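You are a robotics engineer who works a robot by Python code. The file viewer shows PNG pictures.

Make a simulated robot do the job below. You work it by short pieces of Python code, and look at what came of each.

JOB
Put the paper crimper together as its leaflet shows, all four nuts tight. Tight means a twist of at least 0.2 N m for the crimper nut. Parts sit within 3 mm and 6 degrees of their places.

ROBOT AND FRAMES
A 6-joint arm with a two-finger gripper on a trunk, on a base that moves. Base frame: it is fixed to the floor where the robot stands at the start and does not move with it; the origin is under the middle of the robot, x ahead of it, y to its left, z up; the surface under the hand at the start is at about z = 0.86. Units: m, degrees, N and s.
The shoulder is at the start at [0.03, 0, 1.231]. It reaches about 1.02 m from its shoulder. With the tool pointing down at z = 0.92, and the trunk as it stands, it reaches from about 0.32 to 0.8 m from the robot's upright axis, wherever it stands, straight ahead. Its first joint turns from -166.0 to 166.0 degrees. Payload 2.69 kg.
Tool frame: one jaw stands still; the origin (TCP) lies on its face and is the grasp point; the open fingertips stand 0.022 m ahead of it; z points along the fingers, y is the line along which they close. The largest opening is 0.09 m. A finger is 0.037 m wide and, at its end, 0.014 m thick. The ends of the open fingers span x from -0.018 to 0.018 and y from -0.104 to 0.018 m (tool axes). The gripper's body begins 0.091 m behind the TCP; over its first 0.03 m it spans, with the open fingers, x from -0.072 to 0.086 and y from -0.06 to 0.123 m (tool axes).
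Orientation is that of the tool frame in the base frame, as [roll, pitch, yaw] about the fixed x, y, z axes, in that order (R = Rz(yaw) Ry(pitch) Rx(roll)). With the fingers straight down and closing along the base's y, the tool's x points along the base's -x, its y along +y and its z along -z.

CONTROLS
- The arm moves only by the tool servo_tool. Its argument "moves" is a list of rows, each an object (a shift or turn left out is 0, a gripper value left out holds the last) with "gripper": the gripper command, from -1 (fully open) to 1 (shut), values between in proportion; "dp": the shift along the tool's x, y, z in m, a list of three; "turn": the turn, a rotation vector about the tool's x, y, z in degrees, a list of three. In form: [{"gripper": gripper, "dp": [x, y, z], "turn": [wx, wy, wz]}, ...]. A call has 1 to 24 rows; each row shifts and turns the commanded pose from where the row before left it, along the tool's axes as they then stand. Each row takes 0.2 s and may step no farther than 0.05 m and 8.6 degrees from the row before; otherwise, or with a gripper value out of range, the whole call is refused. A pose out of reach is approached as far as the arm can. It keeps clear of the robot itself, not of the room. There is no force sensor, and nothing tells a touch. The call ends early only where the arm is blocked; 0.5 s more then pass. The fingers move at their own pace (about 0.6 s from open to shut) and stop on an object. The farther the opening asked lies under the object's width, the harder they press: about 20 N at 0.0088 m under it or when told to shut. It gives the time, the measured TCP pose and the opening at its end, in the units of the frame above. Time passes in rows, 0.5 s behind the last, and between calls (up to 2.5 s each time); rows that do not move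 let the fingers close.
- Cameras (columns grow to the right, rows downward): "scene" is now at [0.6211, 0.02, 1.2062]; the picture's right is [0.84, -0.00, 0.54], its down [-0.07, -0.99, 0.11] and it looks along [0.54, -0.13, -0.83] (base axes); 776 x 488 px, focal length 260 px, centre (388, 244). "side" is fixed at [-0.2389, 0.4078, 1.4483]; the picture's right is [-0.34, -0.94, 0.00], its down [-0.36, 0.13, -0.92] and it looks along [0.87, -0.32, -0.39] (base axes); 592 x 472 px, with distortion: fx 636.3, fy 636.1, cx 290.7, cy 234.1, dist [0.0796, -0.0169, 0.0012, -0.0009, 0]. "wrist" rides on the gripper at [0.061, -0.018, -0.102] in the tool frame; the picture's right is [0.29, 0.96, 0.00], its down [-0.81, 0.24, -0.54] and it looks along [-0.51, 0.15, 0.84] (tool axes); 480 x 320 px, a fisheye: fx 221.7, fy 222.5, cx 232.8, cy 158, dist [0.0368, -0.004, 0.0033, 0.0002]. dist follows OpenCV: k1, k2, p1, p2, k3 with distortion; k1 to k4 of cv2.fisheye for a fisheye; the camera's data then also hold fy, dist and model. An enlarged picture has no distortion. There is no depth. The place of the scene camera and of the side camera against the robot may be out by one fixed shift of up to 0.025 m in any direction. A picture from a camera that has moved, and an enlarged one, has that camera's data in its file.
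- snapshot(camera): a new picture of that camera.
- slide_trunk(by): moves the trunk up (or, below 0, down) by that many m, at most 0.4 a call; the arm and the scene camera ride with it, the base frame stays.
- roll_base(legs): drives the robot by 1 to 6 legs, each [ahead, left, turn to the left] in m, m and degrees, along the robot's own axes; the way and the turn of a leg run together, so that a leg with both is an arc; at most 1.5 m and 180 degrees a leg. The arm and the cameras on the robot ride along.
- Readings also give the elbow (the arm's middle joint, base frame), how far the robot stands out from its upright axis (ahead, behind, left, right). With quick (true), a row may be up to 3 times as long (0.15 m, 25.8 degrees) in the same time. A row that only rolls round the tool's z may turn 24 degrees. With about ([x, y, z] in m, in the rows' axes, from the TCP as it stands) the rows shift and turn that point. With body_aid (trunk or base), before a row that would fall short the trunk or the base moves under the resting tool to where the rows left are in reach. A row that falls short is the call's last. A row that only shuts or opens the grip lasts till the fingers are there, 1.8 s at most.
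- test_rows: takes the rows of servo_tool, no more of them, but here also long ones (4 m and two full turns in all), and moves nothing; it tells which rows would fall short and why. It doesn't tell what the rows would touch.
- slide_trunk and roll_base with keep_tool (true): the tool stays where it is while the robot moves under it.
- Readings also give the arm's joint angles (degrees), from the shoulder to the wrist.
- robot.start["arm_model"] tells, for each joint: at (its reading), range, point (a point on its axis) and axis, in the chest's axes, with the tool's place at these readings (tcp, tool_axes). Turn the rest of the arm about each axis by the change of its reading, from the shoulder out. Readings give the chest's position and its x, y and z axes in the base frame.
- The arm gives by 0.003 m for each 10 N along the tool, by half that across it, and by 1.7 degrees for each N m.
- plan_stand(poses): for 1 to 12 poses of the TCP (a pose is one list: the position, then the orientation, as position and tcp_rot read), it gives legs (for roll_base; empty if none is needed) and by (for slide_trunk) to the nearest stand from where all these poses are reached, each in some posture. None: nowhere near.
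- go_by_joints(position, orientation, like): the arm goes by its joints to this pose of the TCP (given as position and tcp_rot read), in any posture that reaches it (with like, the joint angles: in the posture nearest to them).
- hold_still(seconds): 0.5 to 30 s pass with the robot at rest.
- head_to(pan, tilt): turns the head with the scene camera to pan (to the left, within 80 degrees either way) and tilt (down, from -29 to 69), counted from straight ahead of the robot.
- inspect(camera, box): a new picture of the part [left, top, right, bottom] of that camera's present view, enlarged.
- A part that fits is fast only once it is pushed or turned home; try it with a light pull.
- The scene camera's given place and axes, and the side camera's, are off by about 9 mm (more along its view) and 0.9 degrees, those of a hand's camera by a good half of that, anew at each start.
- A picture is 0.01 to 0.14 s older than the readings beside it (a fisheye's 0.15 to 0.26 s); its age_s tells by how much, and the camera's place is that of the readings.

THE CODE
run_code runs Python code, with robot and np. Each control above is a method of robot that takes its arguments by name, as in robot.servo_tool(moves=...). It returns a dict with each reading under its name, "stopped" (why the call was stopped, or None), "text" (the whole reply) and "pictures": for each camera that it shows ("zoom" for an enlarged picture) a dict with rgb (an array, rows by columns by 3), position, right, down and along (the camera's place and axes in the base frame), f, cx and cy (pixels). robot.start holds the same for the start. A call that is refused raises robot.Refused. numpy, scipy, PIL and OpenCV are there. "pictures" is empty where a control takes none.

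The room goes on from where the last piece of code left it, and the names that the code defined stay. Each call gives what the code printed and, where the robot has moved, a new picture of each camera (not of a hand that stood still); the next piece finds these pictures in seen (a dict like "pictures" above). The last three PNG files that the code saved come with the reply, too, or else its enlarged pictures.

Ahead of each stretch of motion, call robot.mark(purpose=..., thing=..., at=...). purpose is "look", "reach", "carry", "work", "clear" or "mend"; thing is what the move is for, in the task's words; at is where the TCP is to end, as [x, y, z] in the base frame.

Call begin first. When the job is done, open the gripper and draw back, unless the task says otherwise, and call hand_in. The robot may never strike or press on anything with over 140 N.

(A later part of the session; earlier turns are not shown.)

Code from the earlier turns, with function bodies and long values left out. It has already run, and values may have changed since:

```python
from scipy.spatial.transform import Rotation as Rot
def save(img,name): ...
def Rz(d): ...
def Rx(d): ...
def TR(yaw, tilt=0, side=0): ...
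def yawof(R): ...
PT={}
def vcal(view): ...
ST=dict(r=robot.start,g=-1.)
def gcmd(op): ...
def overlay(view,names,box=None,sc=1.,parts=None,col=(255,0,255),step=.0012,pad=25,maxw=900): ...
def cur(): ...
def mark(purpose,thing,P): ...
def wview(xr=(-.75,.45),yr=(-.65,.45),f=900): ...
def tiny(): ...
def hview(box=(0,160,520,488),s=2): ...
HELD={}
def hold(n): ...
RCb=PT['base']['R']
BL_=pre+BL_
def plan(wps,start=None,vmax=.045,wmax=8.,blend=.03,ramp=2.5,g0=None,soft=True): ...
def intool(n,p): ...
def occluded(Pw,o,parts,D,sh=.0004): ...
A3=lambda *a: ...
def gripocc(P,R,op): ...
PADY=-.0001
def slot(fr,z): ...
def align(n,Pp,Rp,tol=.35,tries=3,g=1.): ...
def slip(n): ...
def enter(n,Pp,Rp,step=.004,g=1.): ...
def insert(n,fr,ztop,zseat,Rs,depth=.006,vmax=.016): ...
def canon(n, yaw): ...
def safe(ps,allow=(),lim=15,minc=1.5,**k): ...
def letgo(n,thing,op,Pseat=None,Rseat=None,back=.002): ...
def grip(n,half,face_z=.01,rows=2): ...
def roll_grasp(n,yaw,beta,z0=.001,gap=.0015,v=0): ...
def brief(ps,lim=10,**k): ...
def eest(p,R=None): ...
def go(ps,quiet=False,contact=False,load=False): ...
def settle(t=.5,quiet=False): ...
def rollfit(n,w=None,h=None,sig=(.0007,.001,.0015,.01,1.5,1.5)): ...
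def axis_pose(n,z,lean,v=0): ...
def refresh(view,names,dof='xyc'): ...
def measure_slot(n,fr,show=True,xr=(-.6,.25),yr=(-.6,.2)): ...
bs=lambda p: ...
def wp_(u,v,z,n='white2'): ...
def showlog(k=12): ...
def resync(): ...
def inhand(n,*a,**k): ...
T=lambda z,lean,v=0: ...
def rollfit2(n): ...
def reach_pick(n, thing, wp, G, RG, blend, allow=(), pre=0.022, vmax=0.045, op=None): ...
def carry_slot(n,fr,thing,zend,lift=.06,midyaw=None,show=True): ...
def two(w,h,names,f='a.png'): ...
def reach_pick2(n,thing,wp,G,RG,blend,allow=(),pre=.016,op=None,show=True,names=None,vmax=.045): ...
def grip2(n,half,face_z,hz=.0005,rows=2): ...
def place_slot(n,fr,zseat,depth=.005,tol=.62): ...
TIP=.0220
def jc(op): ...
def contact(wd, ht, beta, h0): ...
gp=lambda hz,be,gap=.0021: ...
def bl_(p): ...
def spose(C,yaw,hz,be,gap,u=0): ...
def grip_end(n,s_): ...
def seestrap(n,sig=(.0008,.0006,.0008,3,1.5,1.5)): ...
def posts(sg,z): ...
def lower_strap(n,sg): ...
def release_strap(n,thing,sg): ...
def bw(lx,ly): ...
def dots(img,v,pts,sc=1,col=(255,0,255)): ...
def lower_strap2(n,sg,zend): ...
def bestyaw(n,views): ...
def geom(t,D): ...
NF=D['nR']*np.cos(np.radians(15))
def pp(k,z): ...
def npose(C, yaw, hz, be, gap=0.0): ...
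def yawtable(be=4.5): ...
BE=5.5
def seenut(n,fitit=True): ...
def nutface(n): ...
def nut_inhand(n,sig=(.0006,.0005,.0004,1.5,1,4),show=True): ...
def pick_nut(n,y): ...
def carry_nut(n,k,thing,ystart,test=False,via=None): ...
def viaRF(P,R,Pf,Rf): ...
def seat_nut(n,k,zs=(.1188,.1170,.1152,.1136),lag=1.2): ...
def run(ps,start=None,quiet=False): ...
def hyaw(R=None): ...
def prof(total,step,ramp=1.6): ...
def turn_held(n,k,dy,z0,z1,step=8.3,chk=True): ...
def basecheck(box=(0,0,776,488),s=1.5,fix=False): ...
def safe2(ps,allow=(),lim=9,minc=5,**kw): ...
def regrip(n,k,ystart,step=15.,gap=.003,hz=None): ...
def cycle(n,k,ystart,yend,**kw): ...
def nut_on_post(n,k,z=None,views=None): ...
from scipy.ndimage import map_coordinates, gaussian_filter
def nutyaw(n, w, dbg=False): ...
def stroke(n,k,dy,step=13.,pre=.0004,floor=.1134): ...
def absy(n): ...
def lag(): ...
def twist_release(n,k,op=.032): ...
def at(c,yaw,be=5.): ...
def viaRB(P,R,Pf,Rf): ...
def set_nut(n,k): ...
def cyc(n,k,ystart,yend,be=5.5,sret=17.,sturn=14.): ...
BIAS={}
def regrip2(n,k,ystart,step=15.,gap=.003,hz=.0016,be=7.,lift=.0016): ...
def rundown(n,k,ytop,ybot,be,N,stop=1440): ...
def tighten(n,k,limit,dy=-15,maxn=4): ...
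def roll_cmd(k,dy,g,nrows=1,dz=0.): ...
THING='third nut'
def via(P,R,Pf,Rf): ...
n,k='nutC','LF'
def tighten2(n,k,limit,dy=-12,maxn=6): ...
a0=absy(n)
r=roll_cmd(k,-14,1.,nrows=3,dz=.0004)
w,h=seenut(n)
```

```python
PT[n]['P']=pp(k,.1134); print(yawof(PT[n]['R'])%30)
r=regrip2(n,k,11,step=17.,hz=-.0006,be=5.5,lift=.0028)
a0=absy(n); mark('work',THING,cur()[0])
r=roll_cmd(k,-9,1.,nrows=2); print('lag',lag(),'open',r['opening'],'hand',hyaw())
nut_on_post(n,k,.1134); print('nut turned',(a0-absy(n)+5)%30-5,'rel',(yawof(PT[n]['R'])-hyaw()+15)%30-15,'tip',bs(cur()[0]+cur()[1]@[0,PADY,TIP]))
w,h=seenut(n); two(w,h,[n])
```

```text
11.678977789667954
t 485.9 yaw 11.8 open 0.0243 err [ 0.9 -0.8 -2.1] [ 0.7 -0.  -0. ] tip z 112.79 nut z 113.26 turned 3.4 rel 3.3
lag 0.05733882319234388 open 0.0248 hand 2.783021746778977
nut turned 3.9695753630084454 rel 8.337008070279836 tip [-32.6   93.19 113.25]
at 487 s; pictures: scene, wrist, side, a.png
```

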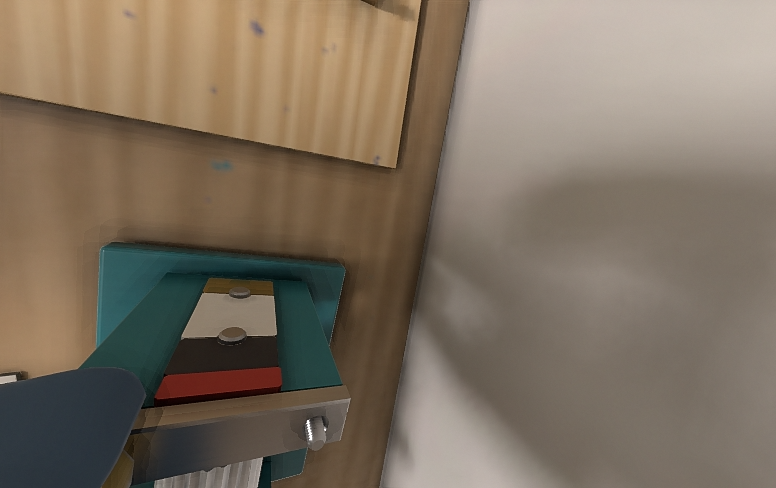

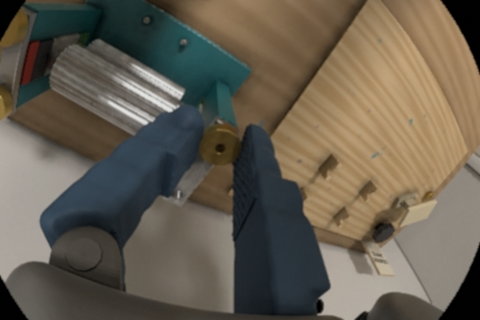

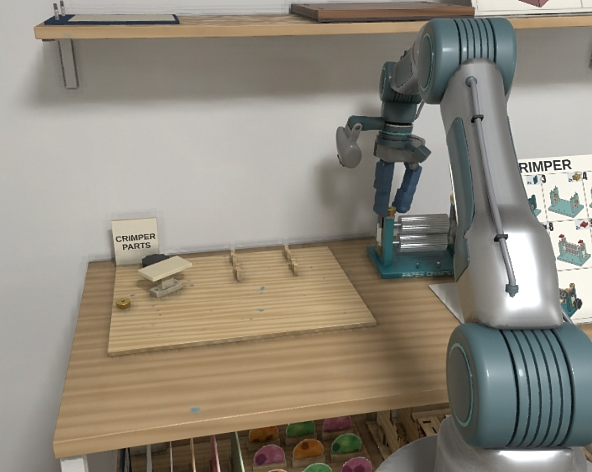

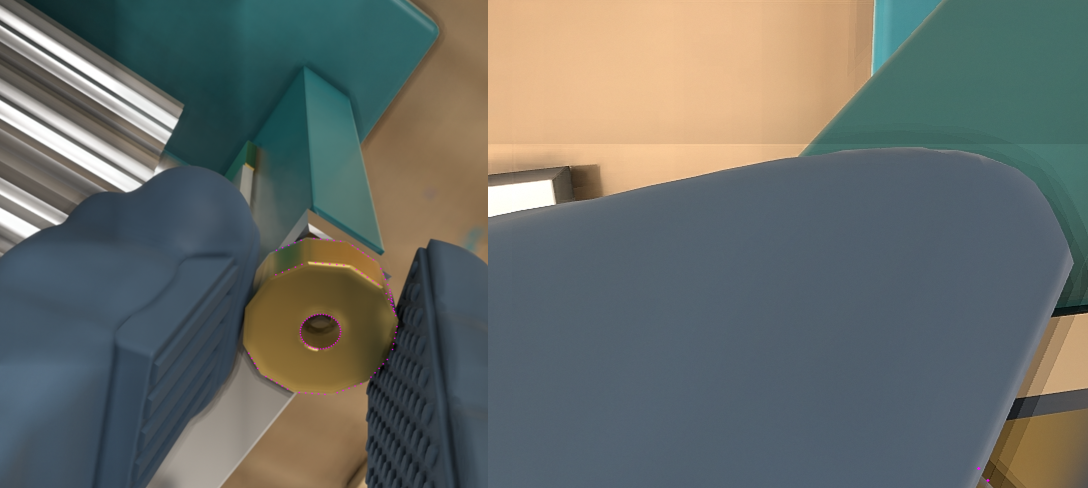

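```python
a0=absy(n); tq=twist_release(n,k); nut_on_post(n,k,.1134); print('nut came back',(absy(n)-a0+15)%30-15, bs(PT[n]['P'])); tiny()
```

```text
lag 0.06 -> -0.01: twist about 0.04 N m; j7 -22.1 -> -22.0; moved [0.07 0.55 0.56] open 0.0312
nut came back 2.9113711725253637 [-29.09  80.14 113.38]
at 487 s; pictures: scene, wrist, side, a.png
```

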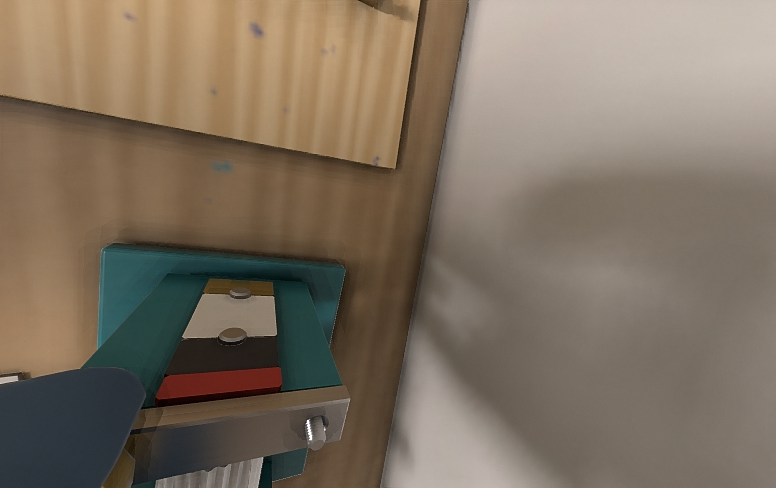

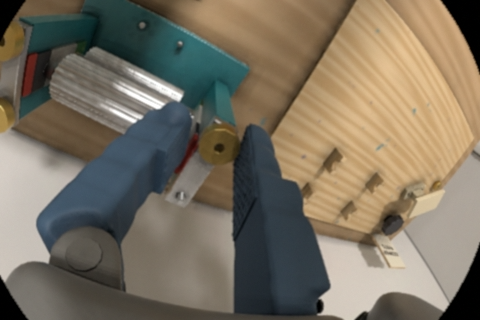

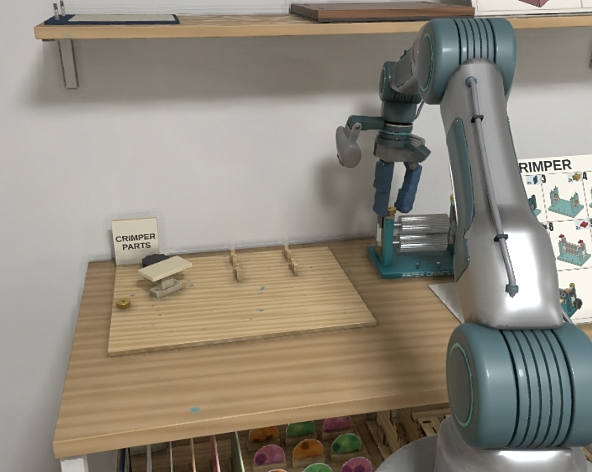

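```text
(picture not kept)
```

```python
def lagof(b): return np.degrees(Rot.from_matrix(b['R']@b['cs'][-1][1].T).as_rotvec())
for i,b in enumerate(BL_):
    if i<len(BL_)-112: continue
    s=bs(b['P']); yw=yawof(b['R']@np.diag([-1.,1,-1]))
    if s[2]<140 and abs(s[0])<60: print(i,s.round(1),'yaw %.1f'%yw,'lag',lagof(b).round(2),'e',(b['R'].T@(b['P']-b['cs'][-1][0])*1000).round(2),'load' if b.get('load') else '')
```

```text
122 [-28.7  87.8 137.9] yaw -12.7 lag [-0.    0.14 -0.24] e [ 0.58 -0.99  1.22] 
123 [-28.9  87.4 131.1] yaw -12.7 lag [-0.01  0.18 -0.23] e [ 0.71 -1.27  0.77] 
124 [-28.3  87.3 127.9] yaw -12.6 lag [ 0.14  0.23 -0.2 ] e [ 0.09 -1.27  0.56] 
125 [-27.9  87.5 127.5] yaw -12.6 lag [ 0.18  0.12 -0.18] e [ 0.33 -1.35 -1.4 ] 
135 [-25.9 -91.5 139.6] yaw -179.9 lag [ 0.26  0.09 -0.08] e [ 1.29  2.28 -1.16] load
136 [-36.  -71.4 139.2] yaw 29.2 lag [ 0.31  0.59 -0.21] e [ 1.   -1.22  1.13] load
137 [-26.8 -91.  138.6] yaw 178.8 lag [ 0.06  0.04 -0.55] e [ 1.57  1.78 -0.66] load
138 [-36.8 -71.8 139. ] yaw 30.6 lag [ 0.33  0.69 -0.24] e [ 1.52 -1.06  0.91] load
139 [-28.3 -91.8 138.3] yaw 169.7 lag [ 0.07  0.28 -0.46] e [ 1.47  2.07 -0.3 ] load
140 [-36.8 -71.2 138.5] yaw 21.7 lag [ 0.31  0.27 -0.01] e [ 2.9  -0.8   0.66] load
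141 [-24.1 -91.1 138. ] yaw -176.0 lag [-0.06  0.34 -0.19] e [ 1.05  2.15 -0.46] load
142 [-37.8 -73.1 138. ] yaw 35.1 lag [0.24 0.55 0.17] e [ 2.5  -1.13  0.58] load
143 [-27.1 -91.  137.3] yaw 172.1 lag [-0.06  0.21 -0.1 ] e [ 1.54  1.69 -0.4 ] load
144 [-36.6 -71.2 137.5] yaw 23.2 lag [ 0.47  0.21 -0.02] e [ 2.53 -0.9   0.5 ] load
145 [-18.5 -75.  137.1] yaw -79.7 lag [0.19 0.26 0.17] e [-0.14  0.65 -0.4 ] load
146 [-26.6 -91.6 136.9] yaw 175.2 lag [-0.04  0.05 -0.25] e [ 1.22  2.19 -0.45] load
147 [-37.8 -72.2 135.4] yaw 33.1 lag [ 0.39  0.72 -0.25] e [ 2.35 -0.78  2.24] load
148 [-20.8 -71.9 136.2] yaw -69.8 lag [0.3  0.27 0.08] e [ 2.16 -0.12 -1.59] load
149 [-24.4 -90.4 136. ] yaw -174.6 lag [ 0.12  0.23 -0.02] e [ 1.67  1.14 -0.48] load
150 [-23.9 -69.5 136.7] yaw -43.8 lag [ 0.13  0.31 -0.08] e [ 1.33 -1.92  1.08] 
151 [-24.2 -70.2 136.5] yaw -43.8 lag [ 0.27  0.32 -0.02] e [ 1.75 -1.82  0.89] load
152 [-19.  -74.2 136.5] yaw -83.3 lag [0.08 0.06 0.39] e [ 1.27  0.4  -0.2 ] load
153 [-18.2 -78.  136.1] yaw -103.2 lag [ 0.2   0.09 -0.09] e [ 0.09  0.03 -0.03] load
154 [-18.3 -78.7 136.1] yaw -105.6 lag [ 0.26 -0.11  0.03] e [-0.04 -0.09  0.01] load
155 [-18.1 -79.3 136. ] yaw -107.9 lag [-0.09  0.53  0.26] e [-0.21  0.07  0.13] load
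156 [-17.7 -79.7 135.9] yaw -108.4 lag [ 0.18  0.19 -0.25] e [-0.6   0.46  0.27] 
157 [ 29.4 202.   30.1] yaw 116.5 lag [ 0.24  0.21 -0.24] e [0.8  2.33 2.26] 
158 [ 31.5 202.2  16. ] yaw 116.5 lag [ 0.16  0.52 -0.28] e [0.78 1.72 1.96] 
159 [ 31.8 202.4  15.8] yaw 116.5 lag [ 0.22  0.45 -0.26] e [0.91 2.37 1.94] 
164 [ 19.  -84.5 140. ] yaw 98.2 lag [-0.03  0.36  0.12] e [ 1.7   1.92 -0.11] load
165 [ 21.9 -91.6 137.9] yaw 137.1 lag [ 0.24  0.68 -0.26] e [-0.13  1.87  2.77] 
166 [ 22.6 -90.1 137.3] yaw 137.1 lag [ 0.01  0.43 -0.31] e [-0.39  1.7   3.08] load
167 [ 35.1 -70.5 136.5] yaw -43.2 lag [-0.15  0.35 -0.39] e [ 0.57 -1.26  0.35] load
168 [ 20.4 -90.4 139.6] yaw 130.5 lag [0.22 0.57 0.13] e [-0.31  1.8   1.74] 
169 [ 21.6 -89.4 138.5] yaw 129.9 lag [ 0.31  0.72 -0.32] e [-0.33  1.66  2.01] load
170 [ 34.2 -70.1 137.5] yaw -43.0 lag [ 0.17  0.51 -0.14] e [ 1.34 -1.39  0.49] load
171 [ 20.9 -91.3 138. ] yaw 131.6 lag [0.22 0.42 0.03] e [0.18 2.17 2.7 ] 
172 [ 21.6 -89.3 138.4] yaw 131.4 lag [ 0.24  0.53 -0.02] e [-0.42  1.86  2.07] load
173 [ 34.6 -70.4 137.4] yaw -43.2 lag [ 0.27  0.41 -0.35] e [ 1.22 -1.44  0.56] load
174 [ 21.4 -91.8 137.8] yaw 131.1 lag [0.54 0.5  0.14] e [1.   2.32 2.64] 
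175 [ 21.5 -89.3 137.6] yaw 130.6 lag [ 0.29  0.25 -0.31] e [0.14 2.   2.6 ] load
176 [ 34.6 -70.3 136.7] yaw -43.1 lag [ 0.17  0.51 -0.28] e [ 1.13 -1.46  0.55] load
177 [ 20.5 -90.6 138.4] yaw 130.9 lag [0.11 0.39 0.1 ] e [-0.3   1.99  2.29] 
178 [ 21.8 -89.4 138. ] yaw 130.9 lag [0.09 0.44 0.12] e [-0.31  1.82  2.1 ] load
179 [ 34.3 -70.2 137. ] yaw -43.0 lag [ 0.03  0.36 -0.13] e [ 1.26 -1.42  0.57] load
180 [ 21.2 -91.2 138.2] yaw 131.3 lag [0.15 0.38 0.08] e [0.5  2.06 2.41] 
181 [ 21.7 -89.3 137.8] yaw 131.2 lag [0.16 0.47 0.12] e [-0.04  1.86  2.25] load
182 [ 34.4 -70.4 136.9] yaw -43.0 lag [ 0.18  0.5  -0.16] e [ 1.2  -1.46  0.61] load
183 [ 21.3 -91.2 137.5] yaw 131.4 lag [0.33 0.62 0.12] e [0.6  2.04 3.09] 
184 [ 22.3 -89.7 137.1] yaw 131.3 lag [-0.04  0.47  0.12] e [0.64 1.82 3.34] load
185 [ 34.  -70.1 136.2] yaw -43.4 lag [ 0.04  0.45 -0.5 ] e [ 1.05 -1.4   0.59] load
186 [ 21.2 -90.9 138.7] yaw 131.0 lag [ 0.09  0.41 -0.01] e [0.36 2.15 2.21] 
187 [ 22.9 -89.8 138.3] yaw 131.0 lag [ 0.04  0.54 -0.06] e [1.17 1.89 1.76] load
188 [ 26.6 -69.4 137.6] yaw -7.8 lag [0.08 0.01 0.06] e [ 2.03 -1.09  0.64] load
189 [ 29.3 -69.2 137.5] yaw -22.3 lag [0.09 0.25 0.3 ] e [ 1.08 -0.85  0.1 ] load
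190 [ 32.2 -69.7 137.5] yaw -37.2 lag [0.02 0.19 0.01] e [ 0.6  -0.88  0.21] load
191 [ 17.2 -74.3 136.1] yaw 47.9 lag [0.53 0.36 0.12] e [ 2.49 -0.    2.43] 
192 [ 18.9 -74.8 136. ] yaw 47.4 lag [ 0.54  0.25 -0.21] e [ 2.98 -0.45  3.59] load
193 [ 25.2 -69.  135.7] yaw 2.7 lag [0.   0.35 0.16] e [ 1.75 -0.13  0.7 ] load
194 [ 27.6 -69.  134.7] yaw -12.6 lag [ 0.28 -0.03 -0.43] e [ 1.53 -1.53  0.95] load
195 [ 29.1 -68.9 134.5] yaw -19.8 lag [0.18 0.35 0.39] e [ 1.42 -1.92  2.64] load
196 [ 28.2 -68.  133.8] yaw -20.2 lag [ 0.23  0.43 -0.11] e [ 2.33 -1.2   3.45] 
204 [-42.3  77.2 139.4] yaw 87.8 lag [0.21 0.63 0.11] e [2.46 0.66 1.09] 
205 [-40.1  77.7 138.3] yaw 87.7 lag [0.29 0.34 0.15] e [2.63 0.13 0.96] load
206 [-25.7  69.  137. ] yaw -178.1 lag [ 0.38  0.5  -0.17] e [0.14 1.8  1.25] load
207 [-39.2  71.8 137.8] yaw 116.4 lag [0.19 0.35 0.05] e [1.82 0.96 2.32] 
208 [-37.9  72.1 137.4] yaw 116.3 lag [ 0.25  0.45 -0.07] e [2.29 1.01 2.6 ] load
209 [-25.4  68.2 136.3] yaw -177.8 lag [0.45 0.56 0.12] e [0.04 2.18 1.09] load
210 [-41.   76.1 138.3] yaw 92.6 lag [ 0.28  0.3  -0.14] e [ 2.66 -0.07  1.97] 
211 [-40.2  76.4 137.7] yaw 92.5 lag [ 0.39  0.37 -0.27] e [2.94 0.08 2.12] load
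212 [-25.4  68.4 136.7] yaw -177.9 lag [0.32 0.51 0.05] e [0.13 2.09 1.08] load
213 [-40.6  75.8 137.4] yaw 92.5 lag [0.46 0.68 0.27] e [ 3.33 -0.56  2.89] 
214 [-40.   76.4 137.7] yaw 91.8 lag [ 0.55  0.46 -0.31] e [ 3.55 -0.3   2.75] load
215 [-24.9  68.6 136.9] yaw -176.6 lag [ 0.3   0.69 -0.51] e [0.1  2.11 1.18] load
216 [-41.2  76.3 136.8] yaw 93.9 lag [ 0.14  0.68 -0.05] e [ 2.44 -0.33  3.26] 
217 [-40.1  76.6 137.4] yaw 93.8 lag [ 0.12  0.41 -0.2 ] e [ 2.41 -0.14  2.76] load
218 [-34.   90.1 137.1] yaw 18.6 lag [ 0.37  0.34 -0.32] e [ 0.53 -0.7   0.67] load
219 [-30.4  90.8 136.5] yaw 3.7 lag [ 0.1   0.39 -0.01] e [ 0.41 -1.22  0.65] load
220 [-28.4  90.9 136.4] yaw -6.0 lag [0.09 0.37 0.13] e [ 0.88 -0.6   0.13] load
221 [-26.   90.6 136.3] yaw -17.8 lag [ 0.08  0.56 -0.02] e [ 0.7  -0.42  0.1 ] load
222 [-23.7  89.9 136.2] yaw -29.3 lag [0.07 0.5  0.39] e [ 0.44 -0.36  0.2 ] load
223 [-21.8  88.7 136.2] yaw -40.8 lag [0.15 0.22 0.33] e [ 0.5  -0.41  0.11] load
224 [-20.1  87.2 136.2] yaw -52.3 lag [0.11 0.28 0.32] e [ 0.19 -0.33  0.39] load
225 [-18.7  85.2 136.2] yaw -63.9 lag [0.1  0.31 0.36] e [-0.06 -0.2   0.53] load
226 [-17.2  82.8 136.2] yaw -75.5 lag [0.17 0.51 0.3 ] e [-0.67  0.36  0.66] load
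227 [-16.6  80.7 136.1] yaw -87.0 lag [0.2  0.46 0.33] e [0.03 0.49 0.76] load
228 [-17.   77.  136.1] yaw -101.7 lag [ 0.08  0.35 -0.33] e [-0.53  0.22  1.14] load
229 [-15.8  77.2 136. ] yaw -101.8 lag [ 0.09  0.39 -0.48] e [-0.35  1.43  1.4 ] 
230 [-33.7  91.2 134. ] yaw 11.9 lag [0.44 0.21 0.02] e [ 0.86 -1.95  2.86] 
231 [-33.3  90.7 134.7] yaw 11.8 lag [0.23 0.15 0.09] e [ 0.27 -2.17  2.83] load
232 [-32.1  91.3 135.2] yaw 2.8 lag [0.18 0.21 0.06] e [ 0.44 -1.91  2.4 ] load
233 [-32.1  91.9 135.7] yaw 2.7 lag [ 0.27  0.27 -0.01] e [ 0.34 -1.32  1.89]
at 487 s; pictures: none, as the robot has not moved
```

```python
print(NF)
h0=hview((0,0,776,488),1); print({k:(v.shape if hasattr(v,'shape') else v) for k,v in h0.items() if k!='occ'}); print({k:(v.shape if hasattr(v,'shape') else v) for k,v in vcal(h0).items() if k!='occ'})
```

```text
0.012562295951442272
{'position': (3,), 'right': (3,), 'down': (3,), 'along': (3,), 'f': 260.0, 'cx': 388, 'cy': 244, 'rgb': (488, 776, 3), 'cam': 'scene'}
{'position': (3,), 'right': (3,), 'down': (3,), 'along': (3,), 'f': 260.0, 'cx': 388, 'cy': 244, 'rgb': (488, 776, 3), 'cam': 'scene'}
at 487 s; pictures: 3477_zoom.png
```

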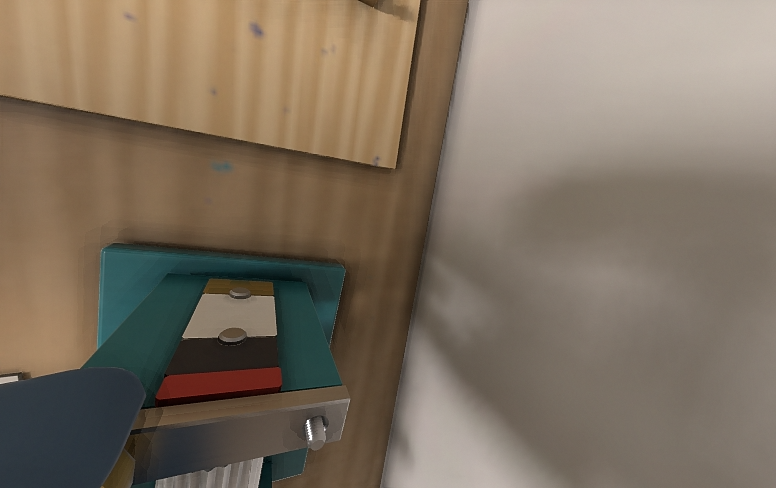

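```python
def headmove(h0,h1):
    v=vcal(h0); H_,W_=h0['rgb'].shape[:2]; Rv=np.c_[v['right'],v['down'],v['along']]; o=v['position']; f=v['f']
    yy,xx=np.mgrid[6:H_-6:2,6:W_-6:2]; d=np.stack([(xx-v['cx'])/f,(yy-v['cy'])/f,np.ones(xx.shape)],-1).reshape(-1,3)@Rv.T; xx=xx.ravel(); yy=yy.ravel()
    ok=d[:,2]<-.15; X=o+d*((.864-o[2])/np.minimum(d[:,2],-.01))[:,None]
    ok&=(X[:,0]<1.024+.14*X[:,1]+.01)&(X[:,0]>.58)&(X[:,1]<.40)&((X[:,1]>-.2)|(X[:,0]>.78))&(X[:,1]>-.6)
    for t in np.linspace(0,.7,15):
        L=(X+(o-X)*t-PT['base']['P'])@RCb; ok&=~((np.abs(L[:,0])<.078)&(np.abs(L[:,1])<.108)&(L[:,2]<.135))
    s=W_/776; ok&=~((xx<170*s)&(yy>350*s))
    X=X[ok]
    def prep(h):
        g=np.log(h['rgb'].astype(float).mean(2)+8); return gaussian_filter(g,1.2)-gaussian_filter(g,7)
    A,B=prep(h0),prep(h1); I0=A[yy[ok],xx[ok]]; gy,gx=np.gradient(B); x=np.zeros(6); c=cur()[0]
    def proj(x):
        Q=Rot.from_rotvec(x[3:]).as_matrix(); C=(X-(c+x[:3]+Q@(o-c)))@(Q@Rv); return np.c_[C[:,0]/C[:,2]*f+v['cx'],C[:,1]/C[:,2]*f+v['cy']]
    for it in range(25):
        uv=proj(x); co=[uv[:,1],uv[:,0]]; r=map_coordinates(B,co,order=1)-I0; g=np.c_[map_coordinates(gx,co,order=1),map_coordinates(gy,co,order=1)]
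        J=np.stack([((proj(x+np.eye(6)[i]*1e-5)-uv)/1e-5*g).sum(1) for i in range(6)],1); w=1/(1+(r/(3*np.median(np.abs(r))+.01))**2)
        x-=np.linalg.solve((J*w[:,None]).T@J,(J*w[:,None]).T@r)
    return x[:3]*1000,np.degrees(x[3:]),ok.sum()
h0=hview((0,0,776,488),2); h1=hview((0,0,776,488),2); print(headmove(h0,h1)); tiny()
```

```text
(array([-0.0038,  0.0011,  0.0009]), array([-0.0003, -0.0005, -0.0005]), np.int64(114121))
at 487 s; pictures: a.png
```

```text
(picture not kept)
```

```python
def regrip3(n,k,y1,hz=.0012,be=8.,step=17.,gap=.003,lift=.0012,g0=-.0003,z=None):
    P,R=cur(); y0=hyaw(); y0=y0-360 if y0>160 else y0
    z=z or bs(PT[n]['P'])[2]/1000; C=pp(k,z); g=gcmd(.033); HELD.pop(n,None); PT[n]['P']=C.copy(); bz=BIAS.get(k,np.zeros(3)); ps=[]
    if ST['g']>g+.1: ps=[(P,R,g),(*npose(C,y0,hz+lift*.7,be,gap*.8),g)]
    ts=prof(y1-y0,step,ramp=2.); ps+=[(*npose(C+bz*t,y0+(y1-y0)*t,hz+lift,be,gap),g) for t in ts[:-1]]+[(*npose(C+bz,y1,hz+lift*.5,be,gap*.6),g)]
    if not safe2(ps[1:] or ps,allow=(n,'strap1','strap2'),lim=6,minc=4,show=False): return None
    Pg,Rg=npose(C,y1,hz,be,g0); mark('work',THING,Pg); ST['quick']=step>8.5
    try: r=go(ps,quiet=True)
    finally: ST['quick']=False
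    if r['stopped']: return r
    e1=cur()[0]-ps[-1][0]+bz; Pc=Pg+bz-e1*.3
    r=go([(Pc,Rg,g),(Pc,Rg,1.),(Pc,Rg,1.)],quiet=True,contact=True,load=True)
    P,R=cur(); BIAS[k]=np.clip(bz-(P-Pg)*[0,0,.6],-.0015,.0015); a,q=nut_on_post(n,k,z); hold(n); ST['rel']=(yawof(PT[n]['R'])-hyaw()+15)%30-15
    print('t',r['t'],'yaw %.1f'%hyaw(),'open',r['opening'],'err',(RCb.T@e1*1000).round(1),(RCb.T@(P-Pg)*1000).round(1),'tip z',bs(P+R@[0,PADY,TIP])[2],'nut z',bs(PT[n]['P'])[2],'turned %.1f rel %.1f'%(a,ST['rel'])); return r
def twist(n,k,dy,nrows=2):
    a0=absy(n); mark('work',THING,cur()[0]); r=roll_cmd(k,dy,1.,nrows=nrows); nut_on_post(n,k,.1134); t=(a0-absy(n)+5)%30-5
    print('hand %.1f'%hyaw(),'open',r['opening'],'nut turned %.1f of %.0f'%(t,-dy),'rel %.1f'%((yawof(PT[n]['R'])-hyaw()+15)%30-15),'lag %.2f'%lag(),'tip z',bs(cur()[0]+cur()[1]@[0,PADY,TIP])[2]); return t
BIAS[k]=np.array([0,0,.0006])
r=regrip3(n,k,21.5,z=.1134)
twist(n,k,-8); w,h=seenut(n); two(w,h,[n])
```

```text
t 489.7 yaw 21.4 open 0.0231 err [ 0.8 -0.6 -0.1] [ 0.1 -0.3 -0.3] tip z 114.29 nut z 113.51 turned 0.9 rel -6.5
hand 14.0 open 0.0239 nut turned 0.5 of 8 rel 0.4 lag 0.36 tip z 114.59
at 491 s; pictures: scene, wrist, side, a.png
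```

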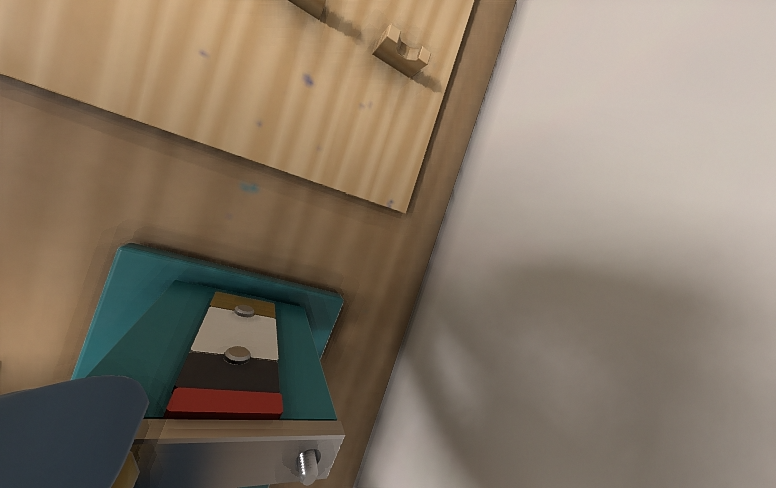

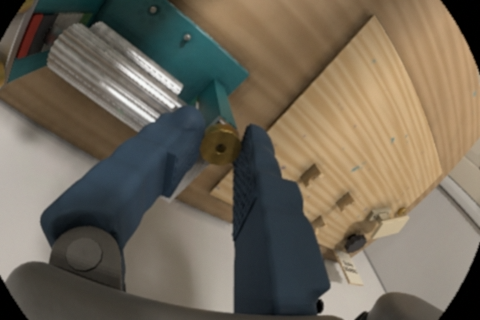

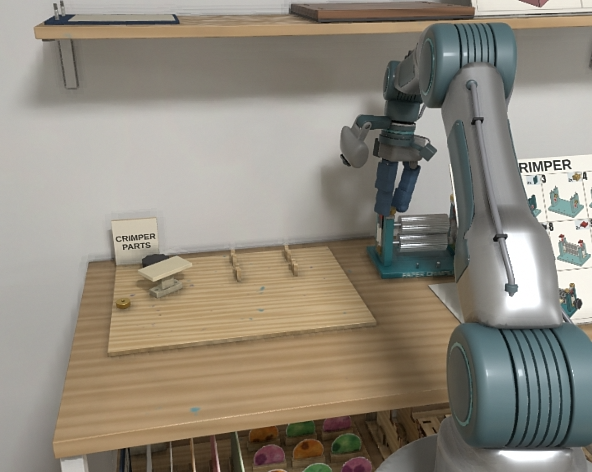

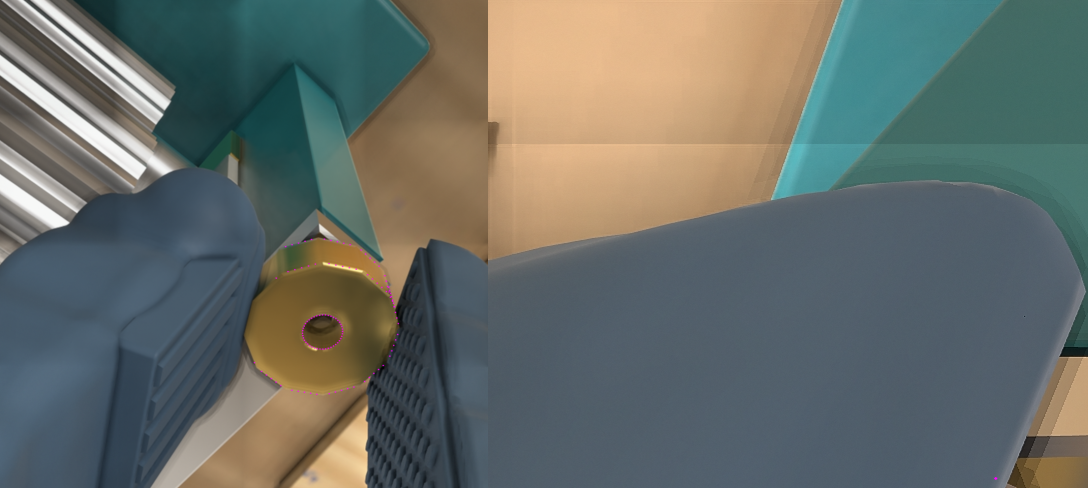

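```python
def release_measure(n,k,op=.032):
    h0=hview((0,0,776,488),2); P0,R0=cur(); j0=np.array(ST['r']['joint angles']); tq=twist_release(n,k,op); h1=hview((0,0,776,488),2)
    t,r,m=headmove(h0,h1); print('pictures: hand moved',(R0.T@t).round(2),'mm (tool axes), turned',r.round(3),'deg -> about %.2f N m'%(-r[2]/1.7),'n',m,'dq',(np.array(ST['r']['joint angles'])-j0).round(1)); tiny(); return t,r
release_measure(n,k)
```

```text
lag 0.36 -> -0.20: twist about 0.33 N m; j7 -34.2 -> -33.7; moved [-0.28  0.57 -0.32] open 0.032
pictures: hand moved [-0.1   0.44  0.11] mm (tool axes), turned [ 0.068  0.183 -0.555] deg -> about 0.33 N m n 127252 dq [0.  0.  0.  0.1 0.1 0.  0.5]
at 491 s; pictures: scene, wrist, side, a.png
```

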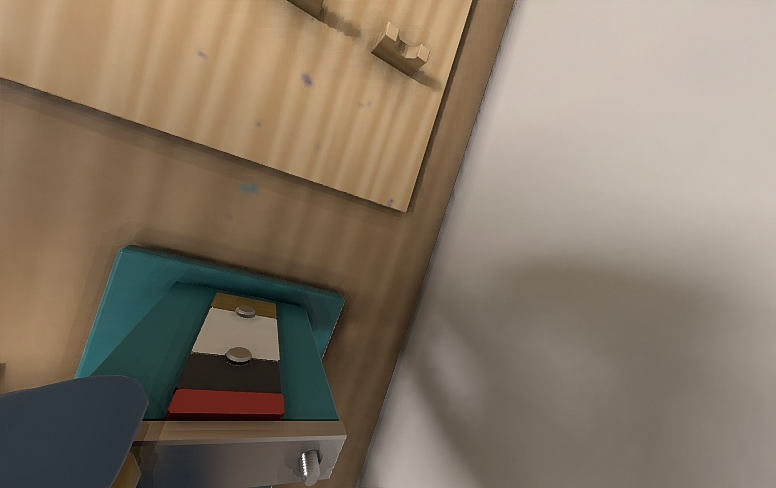

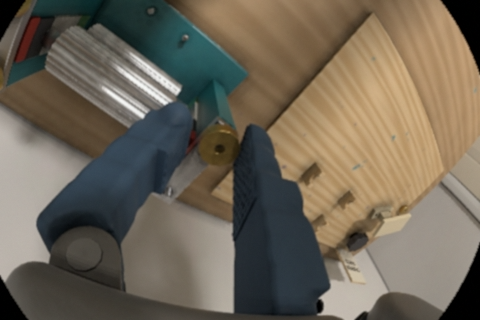

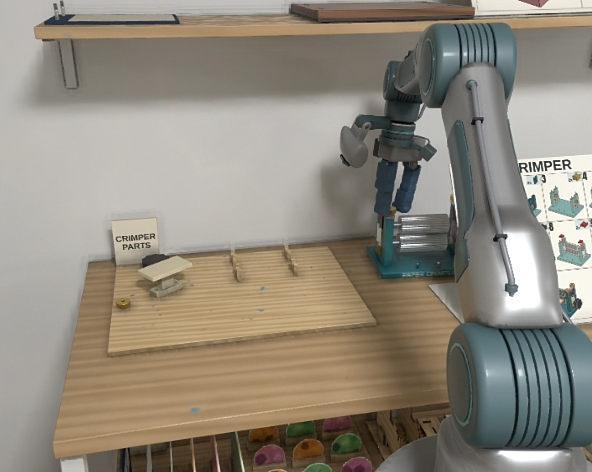

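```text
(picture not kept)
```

```python
PT['nutC']['P']=pp('LF',.1134); PT['nutC']['R']=Rz(yawof(PT['nutC']['R']))
P,R=cur(); n='nutD'; k='LB'
for y in (128.3,98.3):
    G,RG=npose(PT[n]['P'],y,.0010,BE,.002)
    wp=[(P+R@[0,.0015,0]+[0,0,.021],R,None),(np.array([.80,.0,1.03]),TR(y*.5)@Rx(-6),None),(np.array([.80,.31,.985]),TR(y-4)@Rx(-BE),.033),(G+[0,0,.045],RG,.033)]
    bl=[.008,.08,.05,.025]
    ps=plan(wp+[(G+[0,0,.016],RG,.033)],blend=bl)
    print(y,G.round(4)); safe(ps+[(G,RG,ps[-1][2])],allow=('nutD:fix','board:fix','board:mov'),lim=30)
```

```text
128.3 [0.8213 0.3352 0.8909]
rows 40 ik err 0.0000 q end [ -28.   62.   47.   -1.   77. -100.] max dq [2. 3. 4. 0. 1. 3.] {'board:mov': (0.6, 39), 'nutD:fix': (1.6, 39), 'board:fix': (1.9, 39), 'nutC:fix': (3.1, 0), 'nutD:mov': (3.8, 39), 'nutC:mov': (4.7, 0), 'strap2:mov': (11, 0), 'strap2:fix': (12, 0), 'base:mov': (13, 3), 'base:fix': (14, 0), 'shelf:arm': (15, 4), 'red1:mov': (18, 0), 'frA:mov': (19, 0), 'frA:fix': (20, 0), 'table:fix': (20, 32), 'red1:fix': (24, 0), 'black1:mov': (27, 0), 'rollB:mov': (28, 0)}
98.3 [0.8185 0.3416 0.8909]
rows 36 ik err 0.0000 q end [-28.  62.  47.   2.  76. -71.] max dq [2. 3. 4. 0. 1. 2.] {'board:mov': (0.6, 35), 'nutD:fix': (1.6, 35), 'board:fix': (1.9, 35), 'nutC:fix': (2.9, 0), 'nutD:mov': (3.8, 35), 'nutC:mov': (4.7, 0), 'strap2:mov': (11, 0), 'strap2:fix': (11, 0), 'base:mov': (13, 2), 'base:fix': (14, 0), 'shelf:arm': (15, 3), 'table:mov': (16, 27), 'red1:mov': (18, 0), 'frA:mov': (19, 0), 'frA:fix': (20, 0), 'red1:fix': (24, 0), 'black1:mov': (27, 0), 'rollB:mov': (28, 0), 'table:fix': (29, 26)}
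at 491 s; pictures: none, as the robot has not moved
```

```python
THING='fourth nut'; y=128.3
G,RG=npose(PT[n]['P'],y,.0010,BE,.002)
wp=[(P+R@[0,.0015,0]+[0,0,.021],R,None),(np.array([.80,.0,1.03]),TR(y*.5)@Rx(-6),None),(np.array([.80,.31,.985]),TR(y-4)@Rx(-BE),.033),(G+[0,0,.045],RG,.033)]
ok=reach_pick2(n,THING,wp,G,RG,bl,op=.033,pre=.016); print(ok)
w,h=seenut(n); two(w,h,[n])
```

```text
rows 40 ik err 0.0000 q end [ -28.   62.   47.   -1.   77. -100.] max dq [2. 3. 4. 0. 1. 3.] {'board:mov': (0.6, 39), 'nutD:fix': (1.6, 39), 'board:fix': (1.9, 39), 'nutC:fix': (3.1, 0), 'nutD:mov': (3.8, 39), 'nutC:mov': (4.7, 0)}
t 496.5 pos [0.8246 0.3354 0.9076] err uvz [3.2 0.9 0.7] deg [ 0.18  0.11 -0.34] open 0.0332 q [-28, 60, 0, 47, -1, 78, -100] chest z 1.0533
True
at 496 s; pictures: scene, wrist, side, a.png
```

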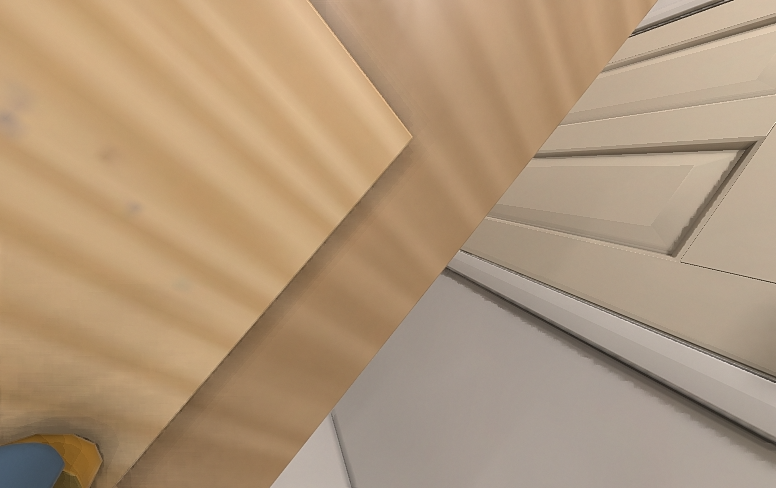

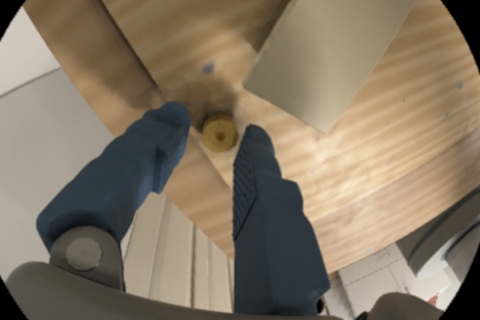

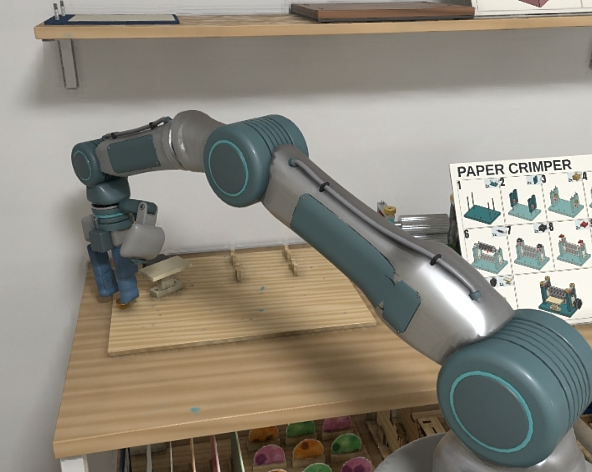

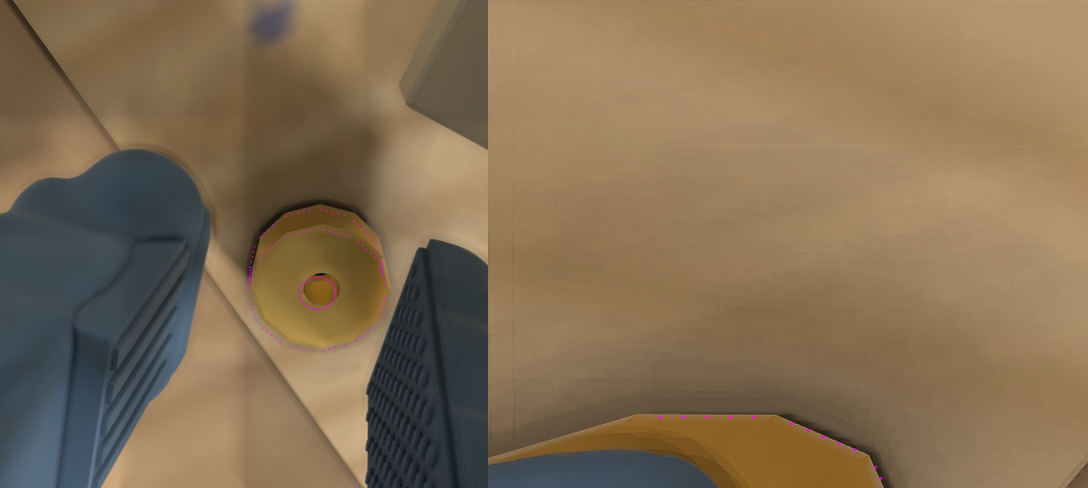

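```python
G,RG=npose(PT[n]['P'],y,.0010,BE,.002)
go(plan([(G+[0,0,.0135],RG),(G,RG)],vmax=.010,ramp=1.2,blend=.003))
P,R=cur(); d,yd=nutface(n); th=(P+R@[0,PADY,TIP])[2]-PT[n]['P'][2]; print('tip',round(th*1000,2),'face',d.round(2))
Pg=P+yd*(d[1]/1000-PADY+.0003)+[0,0,min(0,.0007-th)]
r=go([(Pg,R,ST['g']),(Pg,R,1.),(Pg,R,1.)],contact=True); d,yd=nutface(n); PT[n]['P']=PT[n]['P']+yd*(PADY-d[1]/1000); hold(n); nut_inhand(n)
TW1=wview((-.3,.9),(-1.0,.1),900); save(overlay(TW1,['table'],box=(0,0,*TW1['rgb'].shape[1::-1])),'b.png')
```

```text
t 497.5 pos [0.8209 0.3346 0.8913] err uvz [-0.2 -0.7  0.4] deg [-0.29 -0.13  0.16] open 0.0332 q [-28, 60, 0, 49, -1, 76, -100] chest z 1.0533
tip 1.43 face [-0.28 -2.85 12.17]
t 498.4 pos [0.8228 0.3362 0.8905] err uvz [ 0.   0.1 -0.2] deg [-0.07  0.14  0.01] open 0.0238 q [-28, 61, 0, 48, -1, 76, -100] chest z 1.0533
nutD    [831.7 342.9 868. ] [ 0.27 -0.24  8.33] n 56 mad 0.03 sd [ 0.25  0.18  0.35 15.27 16.37 26.97]
moved in hand mm [0.48 0.39 0.06] deg [ 0.34 -0.11 -0.07]
held [  0.22 -13.3   21.25]
at 498 s; pictures: scene, wrist, side, a.png, b.png
```

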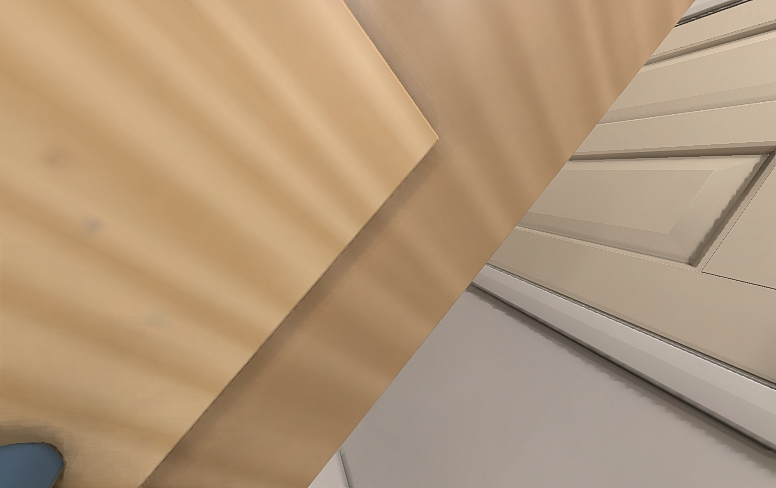

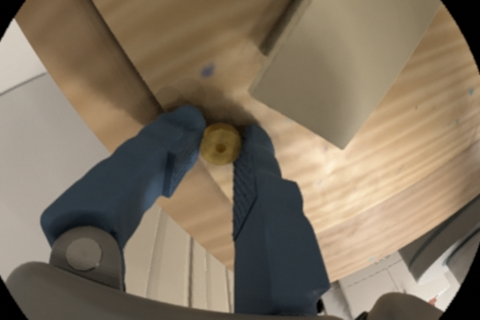

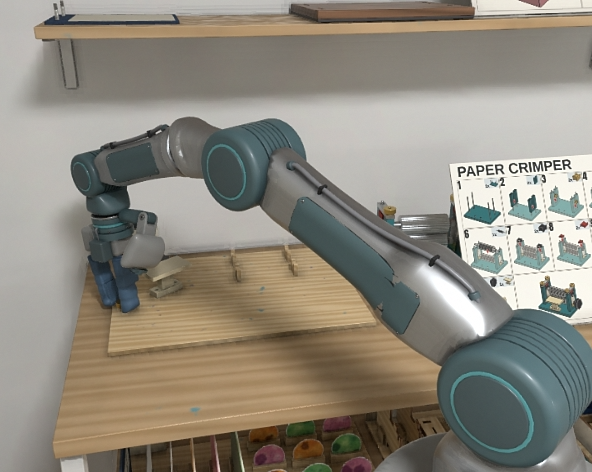

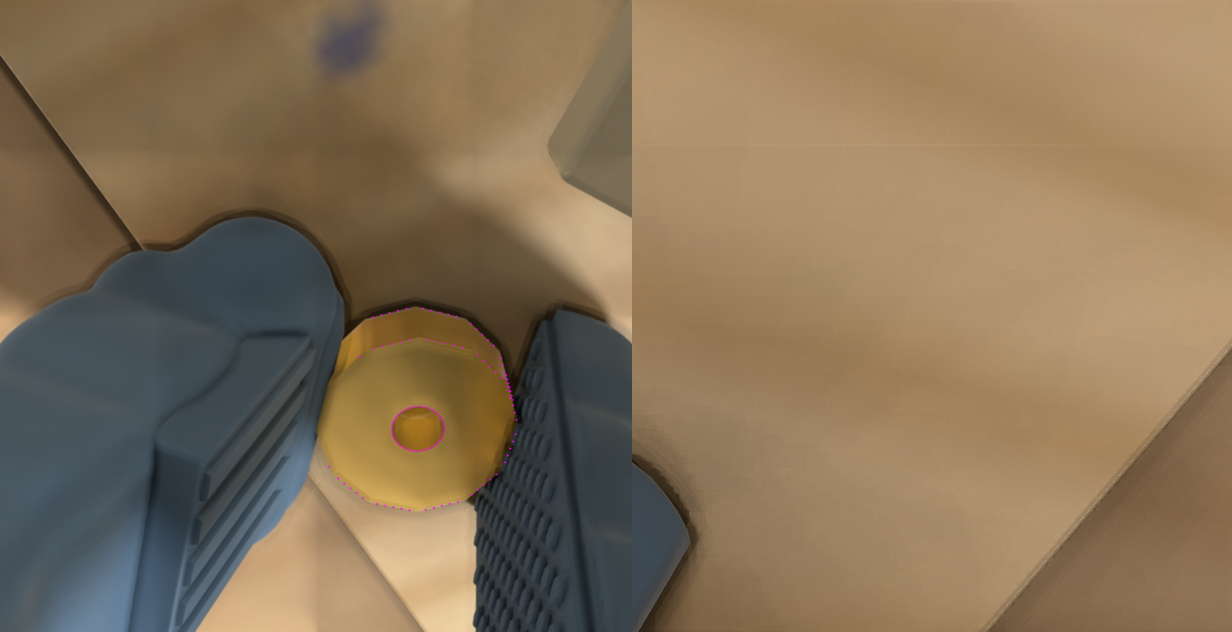

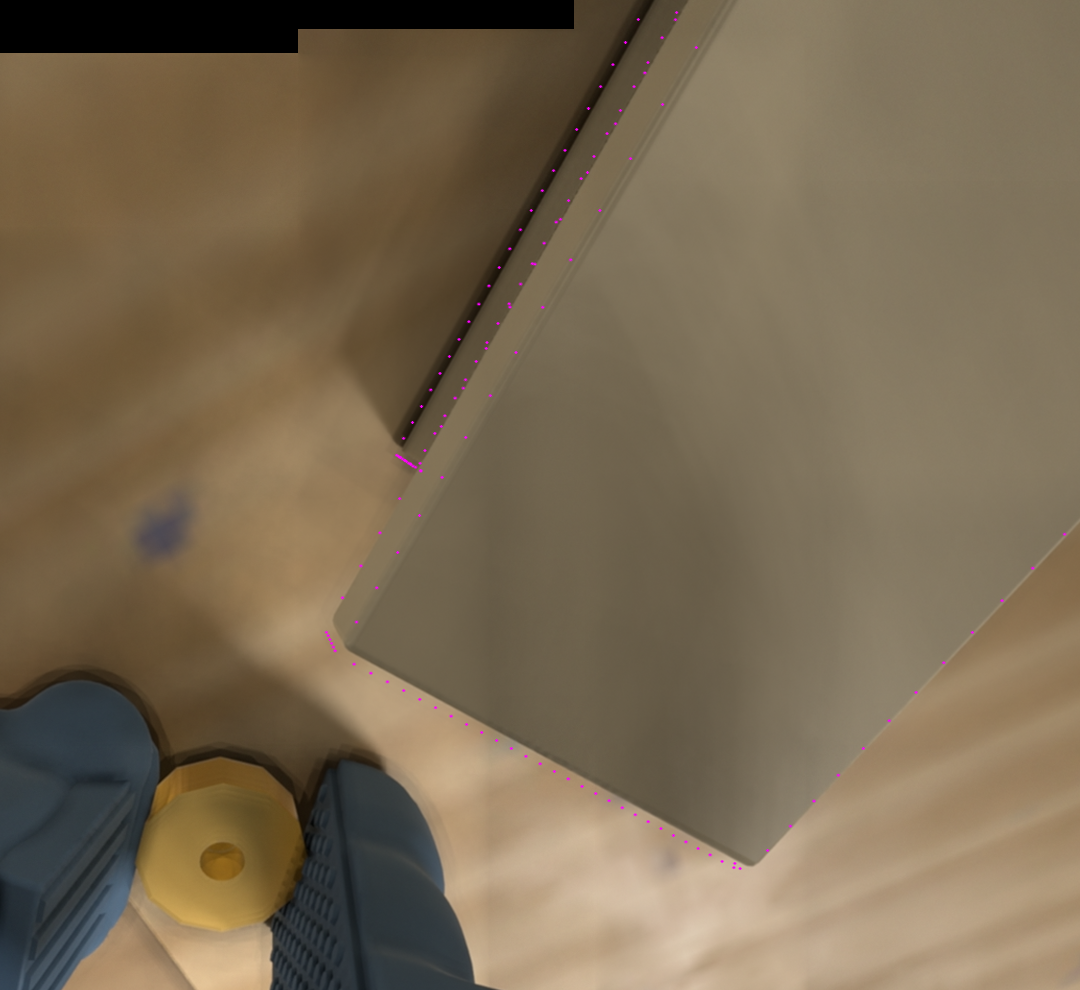

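```python
def via(P,R,Pf,Rf): return [(P+[-.002,.002,.095],R),(np.array([.85,.0,Pf[2]+.010]),Rf),(Pf+[0,0,.011],Rf)],[.03,.08,.012]
print(carry_nut(n,k,THING,148,via=via))
w,h=seenut(n); two(w,h,[n,'base','strap2'])
```

```text
rows 19
rows 38 ik err 0.0000 q end [  16.   52.   46.   -6.   83. -163.] max dq [2. 2. 3. 0. 2. 3.] {'base/held': (7.6, 37), 'board/held': (8.5, 0), 'board:fix': (9.4, 0), 'board:mov': (9.6, 0), 'strap2/held': (11, 37), 'shelf:arm': (12, 29), 'strap2:fix': (12, 37), 'base:mov': (13, 37), 'base:fix': (13, 37), 'strap2:mov': (14, 37)}
t 503.4 pos [ 0.8667 -0.2142  1.0195] err uvz [ 1.7 -0.7 -1.9] deg [ 0.21 -0.07 -0.  ] open 0.0238 q [16, 51, 0, 48, -6, 82, -163] chest z 1.0524
nutD    [ 872.9 -205.   997. ] [ 0.11 -0.09 27.8 ] n 56 mad 0.04 sd [ 0.26  0.17  0.35 16.35 15.37 26.93]
moved in hand mm [ 0.02  0.03 -0.01] deg [-0.08  0.    0.05]
held [  0.25 -13.27  21.24]
nutD off target (u,v,z) mm [ 1.69 -0.61  1.7 ] deg [ 0.14  0.01 -0.05]
True
at 503 s; pictures: scene, wrist, side, a.png
```

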